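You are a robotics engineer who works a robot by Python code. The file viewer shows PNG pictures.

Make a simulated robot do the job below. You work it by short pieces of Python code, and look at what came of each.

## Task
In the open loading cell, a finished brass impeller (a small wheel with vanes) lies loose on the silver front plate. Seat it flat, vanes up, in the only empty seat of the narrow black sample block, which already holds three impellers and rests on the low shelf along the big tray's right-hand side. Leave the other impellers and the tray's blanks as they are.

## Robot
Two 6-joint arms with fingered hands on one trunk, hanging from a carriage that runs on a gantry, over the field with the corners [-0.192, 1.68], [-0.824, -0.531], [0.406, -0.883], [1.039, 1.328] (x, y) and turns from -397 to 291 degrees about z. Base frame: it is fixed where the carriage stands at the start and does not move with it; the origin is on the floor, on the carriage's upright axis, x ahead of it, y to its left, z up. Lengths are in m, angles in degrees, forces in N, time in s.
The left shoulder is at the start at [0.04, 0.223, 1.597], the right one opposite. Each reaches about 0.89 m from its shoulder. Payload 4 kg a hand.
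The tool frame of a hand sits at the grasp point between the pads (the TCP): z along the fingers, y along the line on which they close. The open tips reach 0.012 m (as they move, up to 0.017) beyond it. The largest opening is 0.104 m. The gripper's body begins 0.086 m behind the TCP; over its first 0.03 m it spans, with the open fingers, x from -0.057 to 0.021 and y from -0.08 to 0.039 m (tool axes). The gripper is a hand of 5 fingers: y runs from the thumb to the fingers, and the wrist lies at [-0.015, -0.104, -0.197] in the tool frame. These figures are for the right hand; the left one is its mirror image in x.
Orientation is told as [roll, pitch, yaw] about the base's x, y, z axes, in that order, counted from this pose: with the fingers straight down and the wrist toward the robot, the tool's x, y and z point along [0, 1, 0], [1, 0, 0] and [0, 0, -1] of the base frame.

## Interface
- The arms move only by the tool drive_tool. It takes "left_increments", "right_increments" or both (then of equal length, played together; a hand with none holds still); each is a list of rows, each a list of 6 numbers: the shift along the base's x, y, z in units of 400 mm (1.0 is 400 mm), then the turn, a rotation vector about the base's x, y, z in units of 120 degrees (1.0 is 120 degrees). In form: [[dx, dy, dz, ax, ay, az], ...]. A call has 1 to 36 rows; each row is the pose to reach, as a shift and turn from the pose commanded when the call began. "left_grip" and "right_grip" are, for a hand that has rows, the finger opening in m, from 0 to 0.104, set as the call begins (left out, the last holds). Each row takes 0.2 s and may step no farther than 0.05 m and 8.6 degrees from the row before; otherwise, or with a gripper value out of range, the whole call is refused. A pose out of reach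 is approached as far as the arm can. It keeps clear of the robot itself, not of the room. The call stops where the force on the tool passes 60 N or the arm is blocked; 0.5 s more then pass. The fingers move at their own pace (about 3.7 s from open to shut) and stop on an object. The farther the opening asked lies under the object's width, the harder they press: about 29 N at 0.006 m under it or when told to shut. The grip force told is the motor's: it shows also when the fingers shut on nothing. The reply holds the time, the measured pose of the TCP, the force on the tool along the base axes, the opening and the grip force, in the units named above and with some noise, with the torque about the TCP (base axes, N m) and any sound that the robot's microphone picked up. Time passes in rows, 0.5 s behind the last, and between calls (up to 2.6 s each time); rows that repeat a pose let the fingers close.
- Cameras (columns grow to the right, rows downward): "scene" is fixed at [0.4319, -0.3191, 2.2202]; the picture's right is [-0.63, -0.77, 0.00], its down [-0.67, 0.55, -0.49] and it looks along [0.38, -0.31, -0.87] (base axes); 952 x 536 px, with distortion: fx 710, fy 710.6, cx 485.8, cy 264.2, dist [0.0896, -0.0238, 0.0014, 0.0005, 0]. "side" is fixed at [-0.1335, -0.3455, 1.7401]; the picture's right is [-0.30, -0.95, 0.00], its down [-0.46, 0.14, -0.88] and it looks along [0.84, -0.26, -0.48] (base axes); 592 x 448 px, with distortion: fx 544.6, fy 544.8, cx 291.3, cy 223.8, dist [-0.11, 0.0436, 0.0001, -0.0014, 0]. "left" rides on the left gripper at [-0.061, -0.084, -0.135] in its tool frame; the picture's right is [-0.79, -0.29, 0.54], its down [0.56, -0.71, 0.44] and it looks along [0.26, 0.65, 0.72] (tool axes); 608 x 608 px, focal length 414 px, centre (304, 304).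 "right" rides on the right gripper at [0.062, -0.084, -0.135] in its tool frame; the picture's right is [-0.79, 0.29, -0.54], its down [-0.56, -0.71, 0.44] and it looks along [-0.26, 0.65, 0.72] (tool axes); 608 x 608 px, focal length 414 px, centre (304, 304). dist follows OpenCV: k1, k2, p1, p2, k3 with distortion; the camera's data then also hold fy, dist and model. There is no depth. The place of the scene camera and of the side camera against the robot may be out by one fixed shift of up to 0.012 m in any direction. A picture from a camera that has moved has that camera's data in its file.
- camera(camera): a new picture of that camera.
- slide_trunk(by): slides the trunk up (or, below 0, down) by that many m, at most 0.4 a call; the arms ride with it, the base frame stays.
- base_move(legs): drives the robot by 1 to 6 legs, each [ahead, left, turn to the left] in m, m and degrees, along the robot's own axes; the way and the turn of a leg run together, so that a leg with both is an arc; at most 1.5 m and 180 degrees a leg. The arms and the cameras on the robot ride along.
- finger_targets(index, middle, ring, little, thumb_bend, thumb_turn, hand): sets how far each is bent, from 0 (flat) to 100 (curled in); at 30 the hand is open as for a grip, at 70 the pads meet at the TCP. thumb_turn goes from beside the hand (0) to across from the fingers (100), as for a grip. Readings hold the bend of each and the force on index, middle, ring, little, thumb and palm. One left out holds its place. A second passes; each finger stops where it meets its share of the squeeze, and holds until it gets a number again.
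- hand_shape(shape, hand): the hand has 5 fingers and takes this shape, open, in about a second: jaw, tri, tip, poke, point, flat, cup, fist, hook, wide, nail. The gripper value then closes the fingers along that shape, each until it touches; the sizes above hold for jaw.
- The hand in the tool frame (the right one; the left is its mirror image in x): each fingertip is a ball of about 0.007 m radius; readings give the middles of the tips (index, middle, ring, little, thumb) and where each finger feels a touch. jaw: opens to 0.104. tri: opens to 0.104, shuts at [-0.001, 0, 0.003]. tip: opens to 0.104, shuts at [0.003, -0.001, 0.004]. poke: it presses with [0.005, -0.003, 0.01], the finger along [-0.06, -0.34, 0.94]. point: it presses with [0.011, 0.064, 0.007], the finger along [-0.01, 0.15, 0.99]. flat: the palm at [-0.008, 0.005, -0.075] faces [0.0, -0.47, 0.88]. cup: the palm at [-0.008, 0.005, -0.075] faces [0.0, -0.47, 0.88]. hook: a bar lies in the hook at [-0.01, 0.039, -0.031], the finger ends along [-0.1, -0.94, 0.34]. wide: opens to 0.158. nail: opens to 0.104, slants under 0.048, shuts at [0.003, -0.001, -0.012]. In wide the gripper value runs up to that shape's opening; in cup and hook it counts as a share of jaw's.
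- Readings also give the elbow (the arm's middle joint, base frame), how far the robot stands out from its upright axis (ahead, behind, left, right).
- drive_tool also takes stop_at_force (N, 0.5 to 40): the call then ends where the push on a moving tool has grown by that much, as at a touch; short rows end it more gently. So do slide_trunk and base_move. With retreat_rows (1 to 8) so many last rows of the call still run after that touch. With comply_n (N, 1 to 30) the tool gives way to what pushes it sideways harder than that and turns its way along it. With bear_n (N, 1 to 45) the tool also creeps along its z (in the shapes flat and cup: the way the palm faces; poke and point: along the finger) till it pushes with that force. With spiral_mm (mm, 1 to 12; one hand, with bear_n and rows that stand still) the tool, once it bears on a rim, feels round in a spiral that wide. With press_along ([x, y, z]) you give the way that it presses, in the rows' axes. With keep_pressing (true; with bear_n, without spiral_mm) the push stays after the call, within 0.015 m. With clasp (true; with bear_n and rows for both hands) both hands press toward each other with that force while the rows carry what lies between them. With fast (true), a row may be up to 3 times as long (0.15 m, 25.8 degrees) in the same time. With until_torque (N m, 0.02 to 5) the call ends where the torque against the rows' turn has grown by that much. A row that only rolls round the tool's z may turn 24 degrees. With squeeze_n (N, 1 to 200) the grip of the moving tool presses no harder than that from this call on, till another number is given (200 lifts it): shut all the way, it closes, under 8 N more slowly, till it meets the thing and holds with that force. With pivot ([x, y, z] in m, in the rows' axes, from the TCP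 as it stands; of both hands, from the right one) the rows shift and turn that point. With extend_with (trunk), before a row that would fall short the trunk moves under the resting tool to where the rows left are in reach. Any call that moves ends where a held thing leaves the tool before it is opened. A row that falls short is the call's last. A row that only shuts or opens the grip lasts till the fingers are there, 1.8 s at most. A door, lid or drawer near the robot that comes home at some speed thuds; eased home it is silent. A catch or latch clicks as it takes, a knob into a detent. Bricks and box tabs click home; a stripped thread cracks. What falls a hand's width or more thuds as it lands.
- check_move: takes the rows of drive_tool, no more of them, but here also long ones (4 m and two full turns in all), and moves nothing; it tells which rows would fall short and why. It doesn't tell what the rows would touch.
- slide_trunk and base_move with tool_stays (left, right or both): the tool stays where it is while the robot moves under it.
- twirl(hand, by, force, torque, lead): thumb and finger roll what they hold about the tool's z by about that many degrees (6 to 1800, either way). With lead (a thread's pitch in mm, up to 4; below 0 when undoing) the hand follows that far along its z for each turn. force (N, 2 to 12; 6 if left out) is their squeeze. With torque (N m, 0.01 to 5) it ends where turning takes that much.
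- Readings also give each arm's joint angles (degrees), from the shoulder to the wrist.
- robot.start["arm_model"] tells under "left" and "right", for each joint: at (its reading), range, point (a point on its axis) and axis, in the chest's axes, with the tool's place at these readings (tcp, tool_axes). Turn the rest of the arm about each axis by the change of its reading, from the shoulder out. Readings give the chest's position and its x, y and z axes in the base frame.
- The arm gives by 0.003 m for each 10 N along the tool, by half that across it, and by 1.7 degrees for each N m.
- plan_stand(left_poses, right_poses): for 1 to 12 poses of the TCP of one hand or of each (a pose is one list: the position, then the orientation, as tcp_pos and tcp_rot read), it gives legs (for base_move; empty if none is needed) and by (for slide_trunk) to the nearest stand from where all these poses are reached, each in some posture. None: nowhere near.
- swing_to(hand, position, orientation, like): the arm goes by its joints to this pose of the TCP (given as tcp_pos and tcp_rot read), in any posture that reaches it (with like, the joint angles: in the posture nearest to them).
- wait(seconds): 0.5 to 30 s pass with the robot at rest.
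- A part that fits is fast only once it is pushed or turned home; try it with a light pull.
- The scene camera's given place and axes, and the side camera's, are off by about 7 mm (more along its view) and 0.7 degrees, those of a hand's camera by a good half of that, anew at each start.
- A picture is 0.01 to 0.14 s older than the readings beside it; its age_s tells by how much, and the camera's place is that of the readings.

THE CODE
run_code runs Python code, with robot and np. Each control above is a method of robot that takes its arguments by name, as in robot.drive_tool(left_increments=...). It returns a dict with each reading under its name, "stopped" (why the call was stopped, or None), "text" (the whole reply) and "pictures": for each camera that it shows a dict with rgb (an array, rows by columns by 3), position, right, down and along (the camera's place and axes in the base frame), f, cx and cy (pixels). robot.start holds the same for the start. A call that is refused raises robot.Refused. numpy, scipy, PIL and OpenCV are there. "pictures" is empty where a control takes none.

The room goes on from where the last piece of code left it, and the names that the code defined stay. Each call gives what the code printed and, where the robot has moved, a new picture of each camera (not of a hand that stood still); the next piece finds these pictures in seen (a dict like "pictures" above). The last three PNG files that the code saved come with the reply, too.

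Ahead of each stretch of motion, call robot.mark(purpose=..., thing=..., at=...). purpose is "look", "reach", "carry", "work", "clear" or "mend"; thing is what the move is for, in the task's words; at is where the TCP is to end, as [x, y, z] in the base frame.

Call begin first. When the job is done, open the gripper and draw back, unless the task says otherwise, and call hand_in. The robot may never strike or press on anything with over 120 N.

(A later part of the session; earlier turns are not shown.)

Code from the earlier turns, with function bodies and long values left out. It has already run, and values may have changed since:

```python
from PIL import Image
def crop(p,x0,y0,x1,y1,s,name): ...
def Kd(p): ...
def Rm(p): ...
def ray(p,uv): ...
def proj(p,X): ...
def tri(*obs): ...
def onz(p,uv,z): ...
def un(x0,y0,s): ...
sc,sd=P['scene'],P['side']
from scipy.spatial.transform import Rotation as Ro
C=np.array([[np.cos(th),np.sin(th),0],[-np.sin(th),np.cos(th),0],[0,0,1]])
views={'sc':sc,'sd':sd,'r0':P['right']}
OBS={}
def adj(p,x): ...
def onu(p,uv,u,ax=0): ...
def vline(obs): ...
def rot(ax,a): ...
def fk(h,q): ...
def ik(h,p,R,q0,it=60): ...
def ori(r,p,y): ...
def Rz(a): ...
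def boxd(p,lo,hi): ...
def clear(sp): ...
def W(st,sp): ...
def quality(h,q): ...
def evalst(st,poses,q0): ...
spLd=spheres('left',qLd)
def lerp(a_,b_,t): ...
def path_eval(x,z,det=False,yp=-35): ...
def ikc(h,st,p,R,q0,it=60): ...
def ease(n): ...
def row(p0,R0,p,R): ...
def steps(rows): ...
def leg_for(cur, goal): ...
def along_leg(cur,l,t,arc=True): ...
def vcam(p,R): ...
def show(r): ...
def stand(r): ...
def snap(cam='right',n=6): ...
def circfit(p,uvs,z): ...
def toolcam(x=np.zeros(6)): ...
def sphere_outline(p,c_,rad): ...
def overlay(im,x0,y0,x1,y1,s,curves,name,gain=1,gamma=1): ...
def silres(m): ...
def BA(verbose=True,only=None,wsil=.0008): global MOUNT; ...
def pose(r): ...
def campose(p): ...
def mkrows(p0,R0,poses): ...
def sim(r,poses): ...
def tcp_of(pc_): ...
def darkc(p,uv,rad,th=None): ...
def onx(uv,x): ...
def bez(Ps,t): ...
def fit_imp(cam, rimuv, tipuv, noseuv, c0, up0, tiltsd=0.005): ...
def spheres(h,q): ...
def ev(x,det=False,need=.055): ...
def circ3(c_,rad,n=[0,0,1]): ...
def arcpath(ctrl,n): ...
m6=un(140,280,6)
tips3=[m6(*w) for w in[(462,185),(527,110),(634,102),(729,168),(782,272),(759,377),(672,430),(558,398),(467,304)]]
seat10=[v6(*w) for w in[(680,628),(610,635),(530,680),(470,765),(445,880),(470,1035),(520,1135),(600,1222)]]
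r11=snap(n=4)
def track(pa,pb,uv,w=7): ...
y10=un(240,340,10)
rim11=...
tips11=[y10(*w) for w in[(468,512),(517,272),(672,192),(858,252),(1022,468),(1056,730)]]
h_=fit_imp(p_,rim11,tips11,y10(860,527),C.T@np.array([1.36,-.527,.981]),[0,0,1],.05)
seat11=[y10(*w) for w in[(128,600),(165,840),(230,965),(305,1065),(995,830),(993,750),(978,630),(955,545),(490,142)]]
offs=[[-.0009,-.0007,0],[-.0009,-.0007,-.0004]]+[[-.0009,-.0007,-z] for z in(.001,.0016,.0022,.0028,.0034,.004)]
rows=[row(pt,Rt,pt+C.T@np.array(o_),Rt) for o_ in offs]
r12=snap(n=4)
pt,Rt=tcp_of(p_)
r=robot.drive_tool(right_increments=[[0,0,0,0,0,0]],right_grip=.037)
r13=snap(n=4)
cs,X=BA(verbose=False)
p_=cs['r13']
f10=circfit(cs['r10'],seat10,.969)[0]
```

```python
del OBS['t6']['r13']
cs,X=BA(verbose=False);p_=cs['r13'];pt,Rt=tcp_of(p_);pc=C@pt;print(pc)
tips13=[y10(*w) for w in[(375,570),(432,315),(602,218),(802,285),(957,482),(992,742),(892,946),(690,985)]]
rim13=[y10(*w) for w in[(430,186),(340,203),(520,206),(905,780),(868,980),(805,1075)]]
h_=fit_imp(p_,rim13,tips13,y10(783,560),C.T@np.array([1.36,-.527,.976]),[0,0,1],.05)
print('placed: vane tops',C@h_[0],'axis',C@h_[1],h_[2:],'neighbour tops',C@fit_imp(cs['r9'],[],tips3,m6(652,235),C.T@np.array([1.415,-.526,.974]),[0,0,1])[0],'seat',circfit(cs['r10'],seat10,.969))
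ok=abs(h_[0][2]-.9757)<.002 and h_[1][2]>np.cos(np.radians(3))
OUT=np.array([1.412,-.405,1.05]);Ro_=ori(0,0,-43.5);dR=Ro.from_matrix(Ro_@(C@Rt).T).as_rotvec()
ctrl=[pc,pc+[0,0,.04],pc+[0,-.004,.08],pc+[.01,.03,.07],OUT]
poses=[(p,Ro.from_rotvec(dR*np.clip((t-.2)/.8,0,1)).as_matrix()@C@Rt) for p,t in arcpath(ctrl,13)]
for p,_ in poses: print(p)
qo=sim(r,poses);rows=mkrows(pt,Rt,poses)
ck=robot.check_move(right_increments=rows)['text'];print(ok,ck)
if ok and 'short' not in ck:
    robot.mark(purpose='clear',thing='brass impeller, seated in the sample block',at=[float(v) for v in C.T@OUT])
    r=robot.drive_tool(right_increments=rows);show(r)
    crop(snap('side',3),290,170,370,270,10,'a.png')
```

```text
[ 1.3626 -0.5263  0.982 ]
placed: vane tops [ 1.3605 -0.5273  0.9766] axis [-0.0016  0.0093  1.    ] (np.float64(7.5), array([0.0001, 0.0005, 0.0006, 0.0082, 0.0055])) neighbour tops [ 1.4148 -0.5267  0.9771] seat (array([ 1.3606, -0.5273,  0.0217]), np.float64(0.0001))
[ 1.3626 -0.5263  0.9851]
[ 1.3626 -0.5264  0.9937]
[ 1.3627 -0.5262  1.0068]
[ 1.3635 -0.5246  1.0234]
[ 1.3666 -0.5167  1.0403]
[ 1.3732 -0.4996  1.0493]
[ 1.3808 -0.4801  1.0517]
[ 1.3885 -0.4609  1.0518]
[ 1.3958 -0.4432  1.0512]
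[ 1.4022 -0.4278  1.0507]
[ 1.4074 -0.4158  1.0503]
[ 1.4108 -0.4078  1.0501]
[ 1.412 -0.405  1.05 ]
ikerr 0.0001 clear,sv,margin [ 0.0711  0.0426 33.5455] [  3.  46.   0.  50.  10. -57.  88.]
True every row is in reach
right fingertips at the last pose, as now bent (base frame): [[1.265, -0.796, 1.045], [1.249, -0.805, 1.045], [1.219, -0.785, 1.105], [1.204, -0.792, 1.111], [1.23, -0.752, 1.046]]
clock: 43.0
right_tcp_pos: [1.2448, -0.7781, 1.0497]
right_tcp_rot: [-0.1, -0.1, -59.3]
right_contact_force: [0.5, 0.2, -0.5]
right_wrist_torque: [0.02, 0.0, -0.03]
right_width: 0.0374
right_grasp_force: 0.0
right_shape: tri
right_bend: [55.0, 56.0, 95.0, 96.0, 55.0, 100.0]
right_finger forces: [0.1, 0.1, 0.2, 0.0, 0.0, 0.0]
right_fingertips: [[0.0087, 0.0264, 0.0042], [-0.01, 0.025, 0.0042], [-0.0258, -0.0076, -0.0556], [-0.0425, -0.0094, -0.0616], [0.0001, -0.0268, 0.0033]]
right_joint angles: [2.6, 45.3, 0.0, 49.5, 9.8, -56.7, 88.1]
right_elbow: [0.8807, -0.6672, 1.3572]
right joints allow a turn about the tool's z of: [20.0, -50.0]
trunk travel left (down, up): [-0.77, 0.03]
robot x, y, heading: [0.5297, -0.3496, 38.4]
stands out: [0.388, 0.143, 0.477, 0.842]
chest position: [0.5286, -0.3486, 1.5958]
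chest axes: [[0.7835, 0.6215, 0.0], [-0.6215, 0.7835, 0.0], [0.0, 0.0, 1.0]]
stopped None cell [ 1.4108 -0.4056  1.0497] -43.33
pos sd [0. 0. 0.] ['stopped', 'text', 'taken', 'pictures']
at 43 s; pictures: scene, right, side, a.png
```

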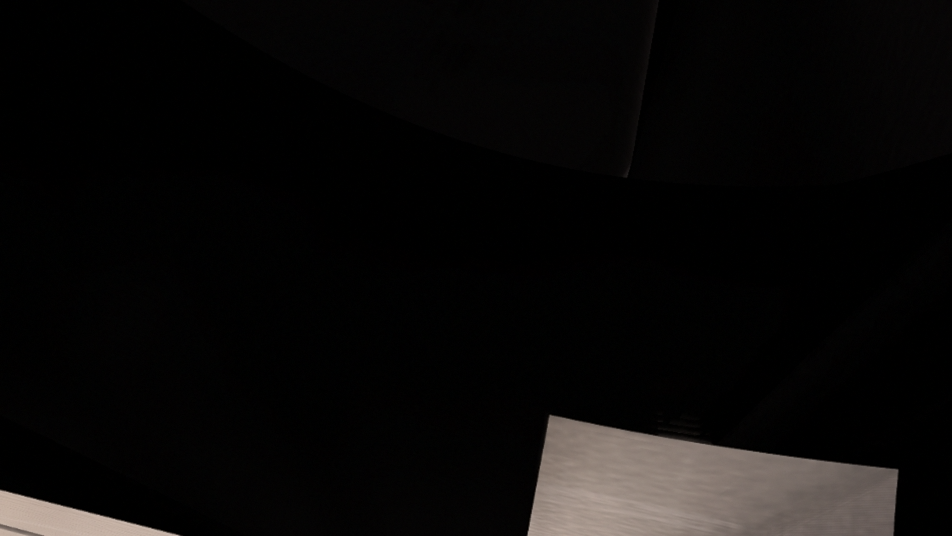

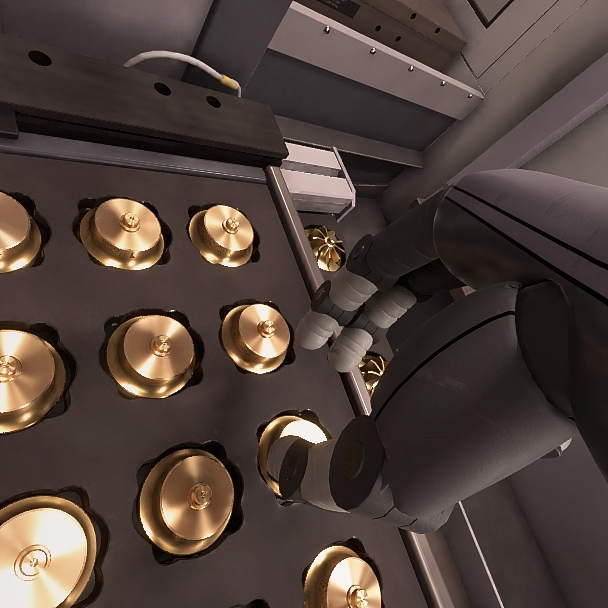

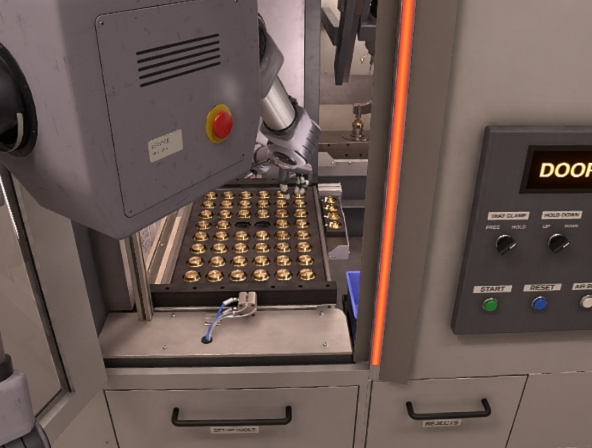

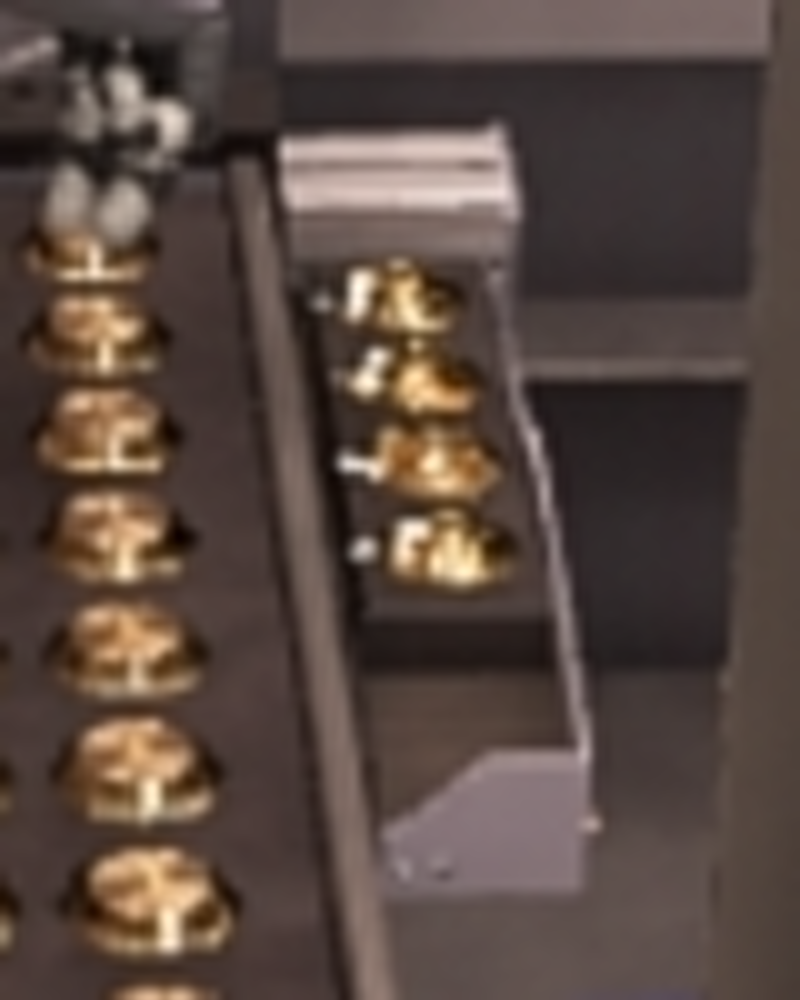

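```python
s1=stand(r);qm=np.array(r['right_joint angles']);sC=(.15,-.165,s1[2],s1[3]);leg3=leg_for(s1,sC);print(leg3)
cl=[(round(float(min(clear(W(along_leg(s1,leg3,t),spheres('right',qm))).values())),3),round(float(min(clear(W(along_leg(s1,leg3,t),spLd)).values())),3)) for t in np.linspace(0,1,15)];print(cl)
end=W(sC,np.array([[*fk('right',qm)[0],0]]))[0,:3];print(end)
if np.min(cl)>.04:
    robot.mark(purpose='clear',thing='loading cell',at=[float(v) for v in C.T@end])
    r=robot.base_move(legs=[leg3]);show(r)
    sf=snap('scene',3);crop(sf,420,70,560,240,6,'a.png')
    Image.fromarray(np.clip(np.abs(sf['rgb'].astype(int)-sc['rgb'])*3,0,255).astype(np.uint8)).save('b.png')
```

```text
[-0.24430531775461956, 0.38359117134327836, 0.0]
[(0.134, 0.057), (0.113, 0.067), (0.096, 0.077), (0.076, 0.086), (0.06, 0.084), (0.051, 0.087), (0.05, 0.095), (0.051, 0.105), (0.054, 0.115), (0.064, 0.124), (0.079, 0.135), (0.089, 0.149), (0.104, 0.166), (0.115, 0.186), (0.112, 0.209)]
[ 0.9575 -0.38    1.0487]
clock: 46.0
right_tcp_pos: [0.8203, -0.6276, 1.0496]
right_tcp_rot: [-0.1, -0.2, -58.9]
right_contact_force: [-0.4, 0.6, -0.4]
right_wrist_torque: [0.0, 0.01, -0.02]
right_width: 0.0374
right_grasp_force: 0.0
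right_shape: tri
right_bend: [55.0, 56.0, 95.0, 96.0, 55.0, 100.0]
right_finger forces: [0.1, 0.0, 0.0, 0.0, 0.0, 0.1]
right_fingertips: [[0.0087, 0.0264, 0.0042], [-0.01, 0.025, 0.0042], [-0.0258, -0.0076, -0.0556], [-0.0425, -0.0094, -0.0616], [0.0001, -0.0268, 0.0033]]
right_joint angles: [2.6, 45.3, 0.0, 49.4, 9.7, -56.7, 88.1]
right_elbow: [0.4579, -0.5179, 1.3572]
trunk travel left (down, up): [-0.77, 0.03]
robot x, y, heading: [0.1003, -0.2028, 38.8]
stands out: [0.388, 0.143, 0.477, 0.843]
chest position: [0.1009, -0.2039, 1.5974]
chest axes: [[0.7793, 0.6267, -0.0001], [-0.6267, 0.7793, 0.0], [0.0001, 0.0, 1.0]]
stopped None cell [ 0.9613 -0.3777  1.0496] -42.93
pos sd [0. 0. 0.] ['stopped', 'text', 'taken', 'pictures']
at 46 s; pictures: scene, right, left, side, a.png, b.png
```

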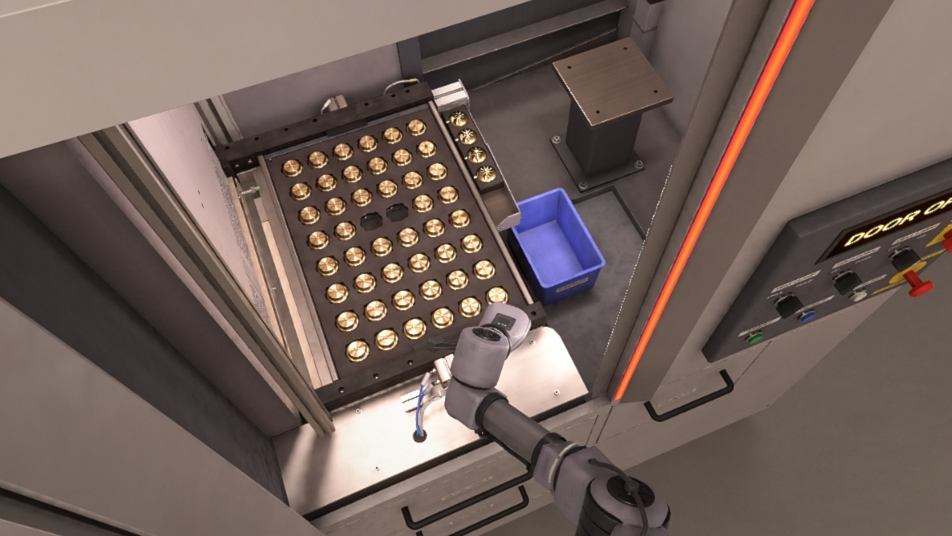

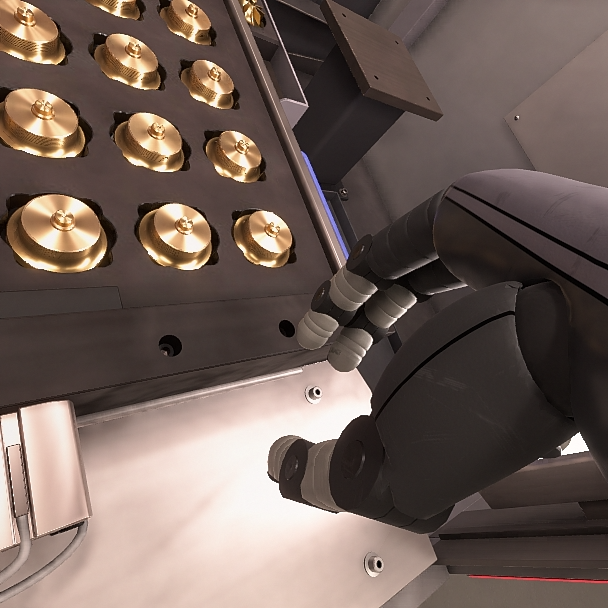

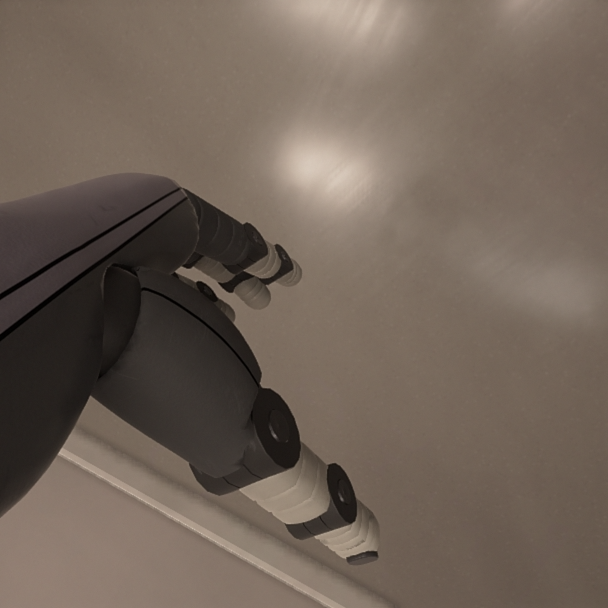

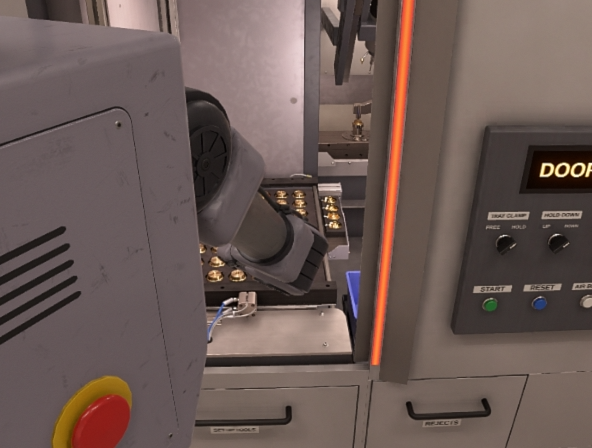

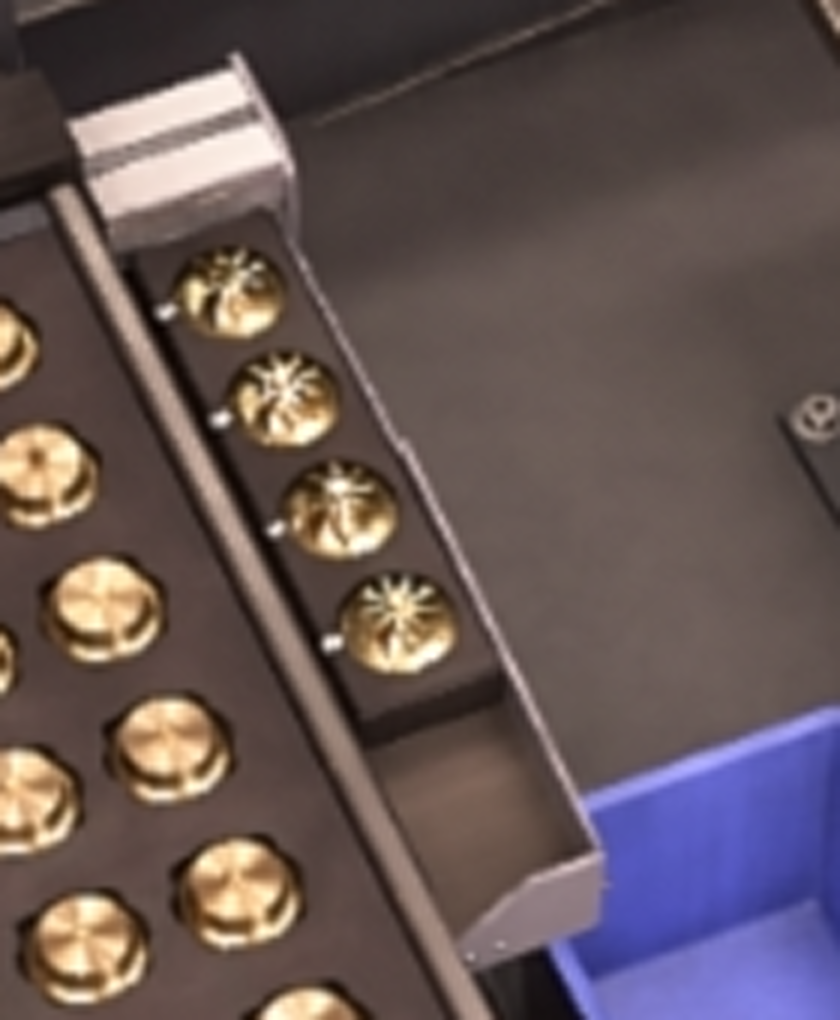

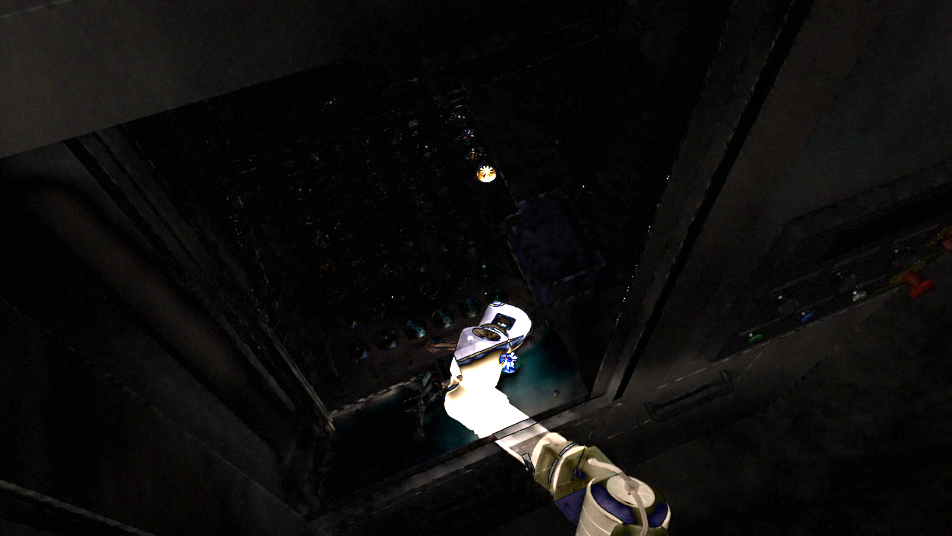

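```python
p0,R0=pose(r);pc=C@p0;END=np.array([.76,-.30,1.10])
poses=[(lerp(pc,END,t),C@R0) for t in ease(11)]
sim(r,poses);rows=mkrows(p0,R0,poses)
ck=robot.check_move(right_increments=rows)['text'];print(ck)
if 'short' not in ck:
    robot.mark(purpose='clear',thing='loading cell',at=[float(v) for v in C.T@END])
    r=robot.drive_tool(right_increments=rows,right_grip=.104);show(r)
```

```text
ikerr 0.0001 clear,sv,margin [ 0.1081  0.0653 26.6716] [-33.  47.   0. 110.   6. -88. 119.]
every row is in reach
right fingertips at the last pose, as now bent (base frame): [[0.668, -0.516, 1.096], [0.652, -0.525, 1.096], [0.622, -0.505, 1.156], [0.607, -0.512, 1.162], [0.634, -0.475, 1.097]]
clock: 48.6
right_tcp_pos: [0.6461, -0.4977, 1.1002]
right_tcp_rot: [-0.1, -0.2, -58.9]
right_contact_force: [-0.1, -0.2, -1.0]
right_wrist_torque: [0.01, -0.02, 0.0]
right_width: 0.0968
right_grasp_force: 0.1
right_shape: tri
right_bend: [31.0, 30.0, 95.0, 96.0, 33.0, 98.0]
right_finger forces: [0.0, 0.1, 0.1, 0.0, 0.0, 0.1]
right_fingertips: [[0.011, 0.059, 0.0028], [-0.0093, 0.059, 0.0044], [-0.0258, -0.0076, -0.0556], [-0.0425, -0.0094, -0.0616], [0.0003, -0.0592, 0.0026]]
right_joint angles: [-33.5, 47.4, 0.0, 110.3, 6.7, -88.4, 119.6]
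right_elbow: [0.35, -0.6129, 1.3857]
right joints allow a turn about the tool's z of: [50.0, -40.0]
trunk travel left (down, up): [-0.77, 0.03]
robot x, y, heading: [0.1, -0.2027, 38.8]
stands out: [0.334, 0.143, 0.477, 0.646]
chest position: [0.1006, -0.2038, 1.5974]
chest axes: [[0.7793, 0.6266, 0.0], [-0.6266, 0.7793, 0.0], [0.0, 0.0, 1.0]]
stopped None cell [ 0.7581 -0.3007  1.1002] -42.93
at 49 s; pictures: scene, right, side
```

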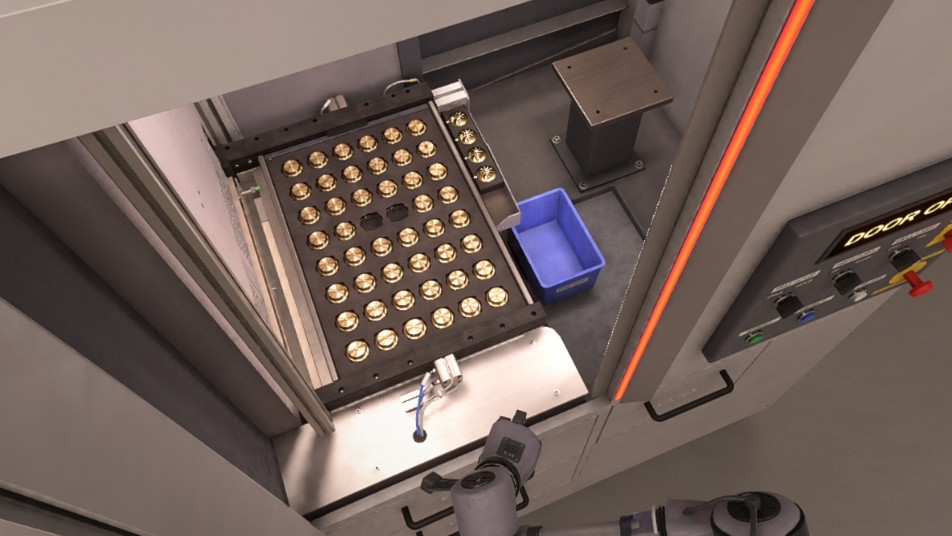

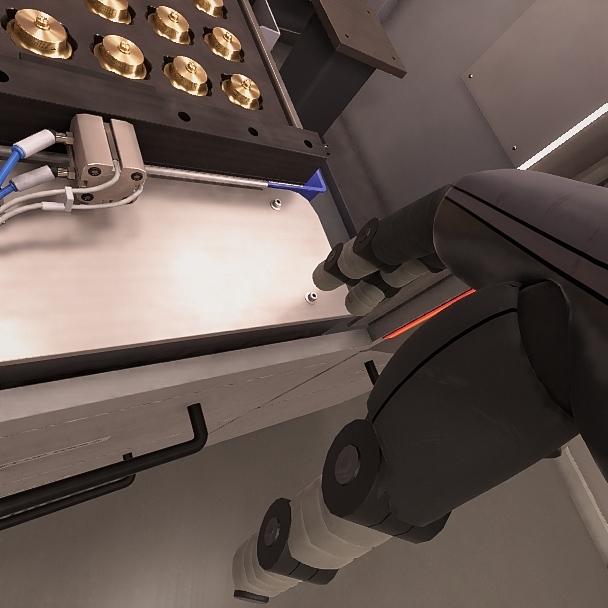

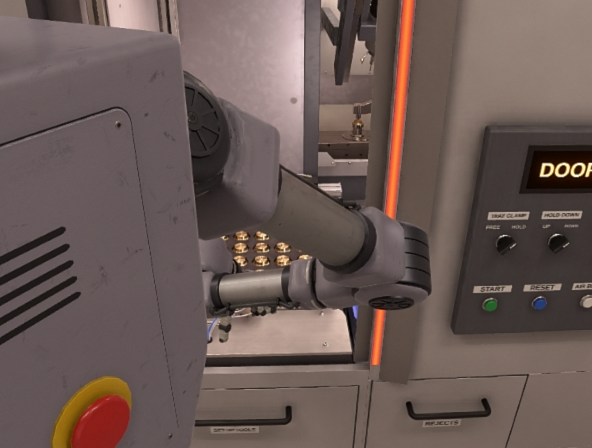

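Request:
hand_in()

```text
Handed in.
```

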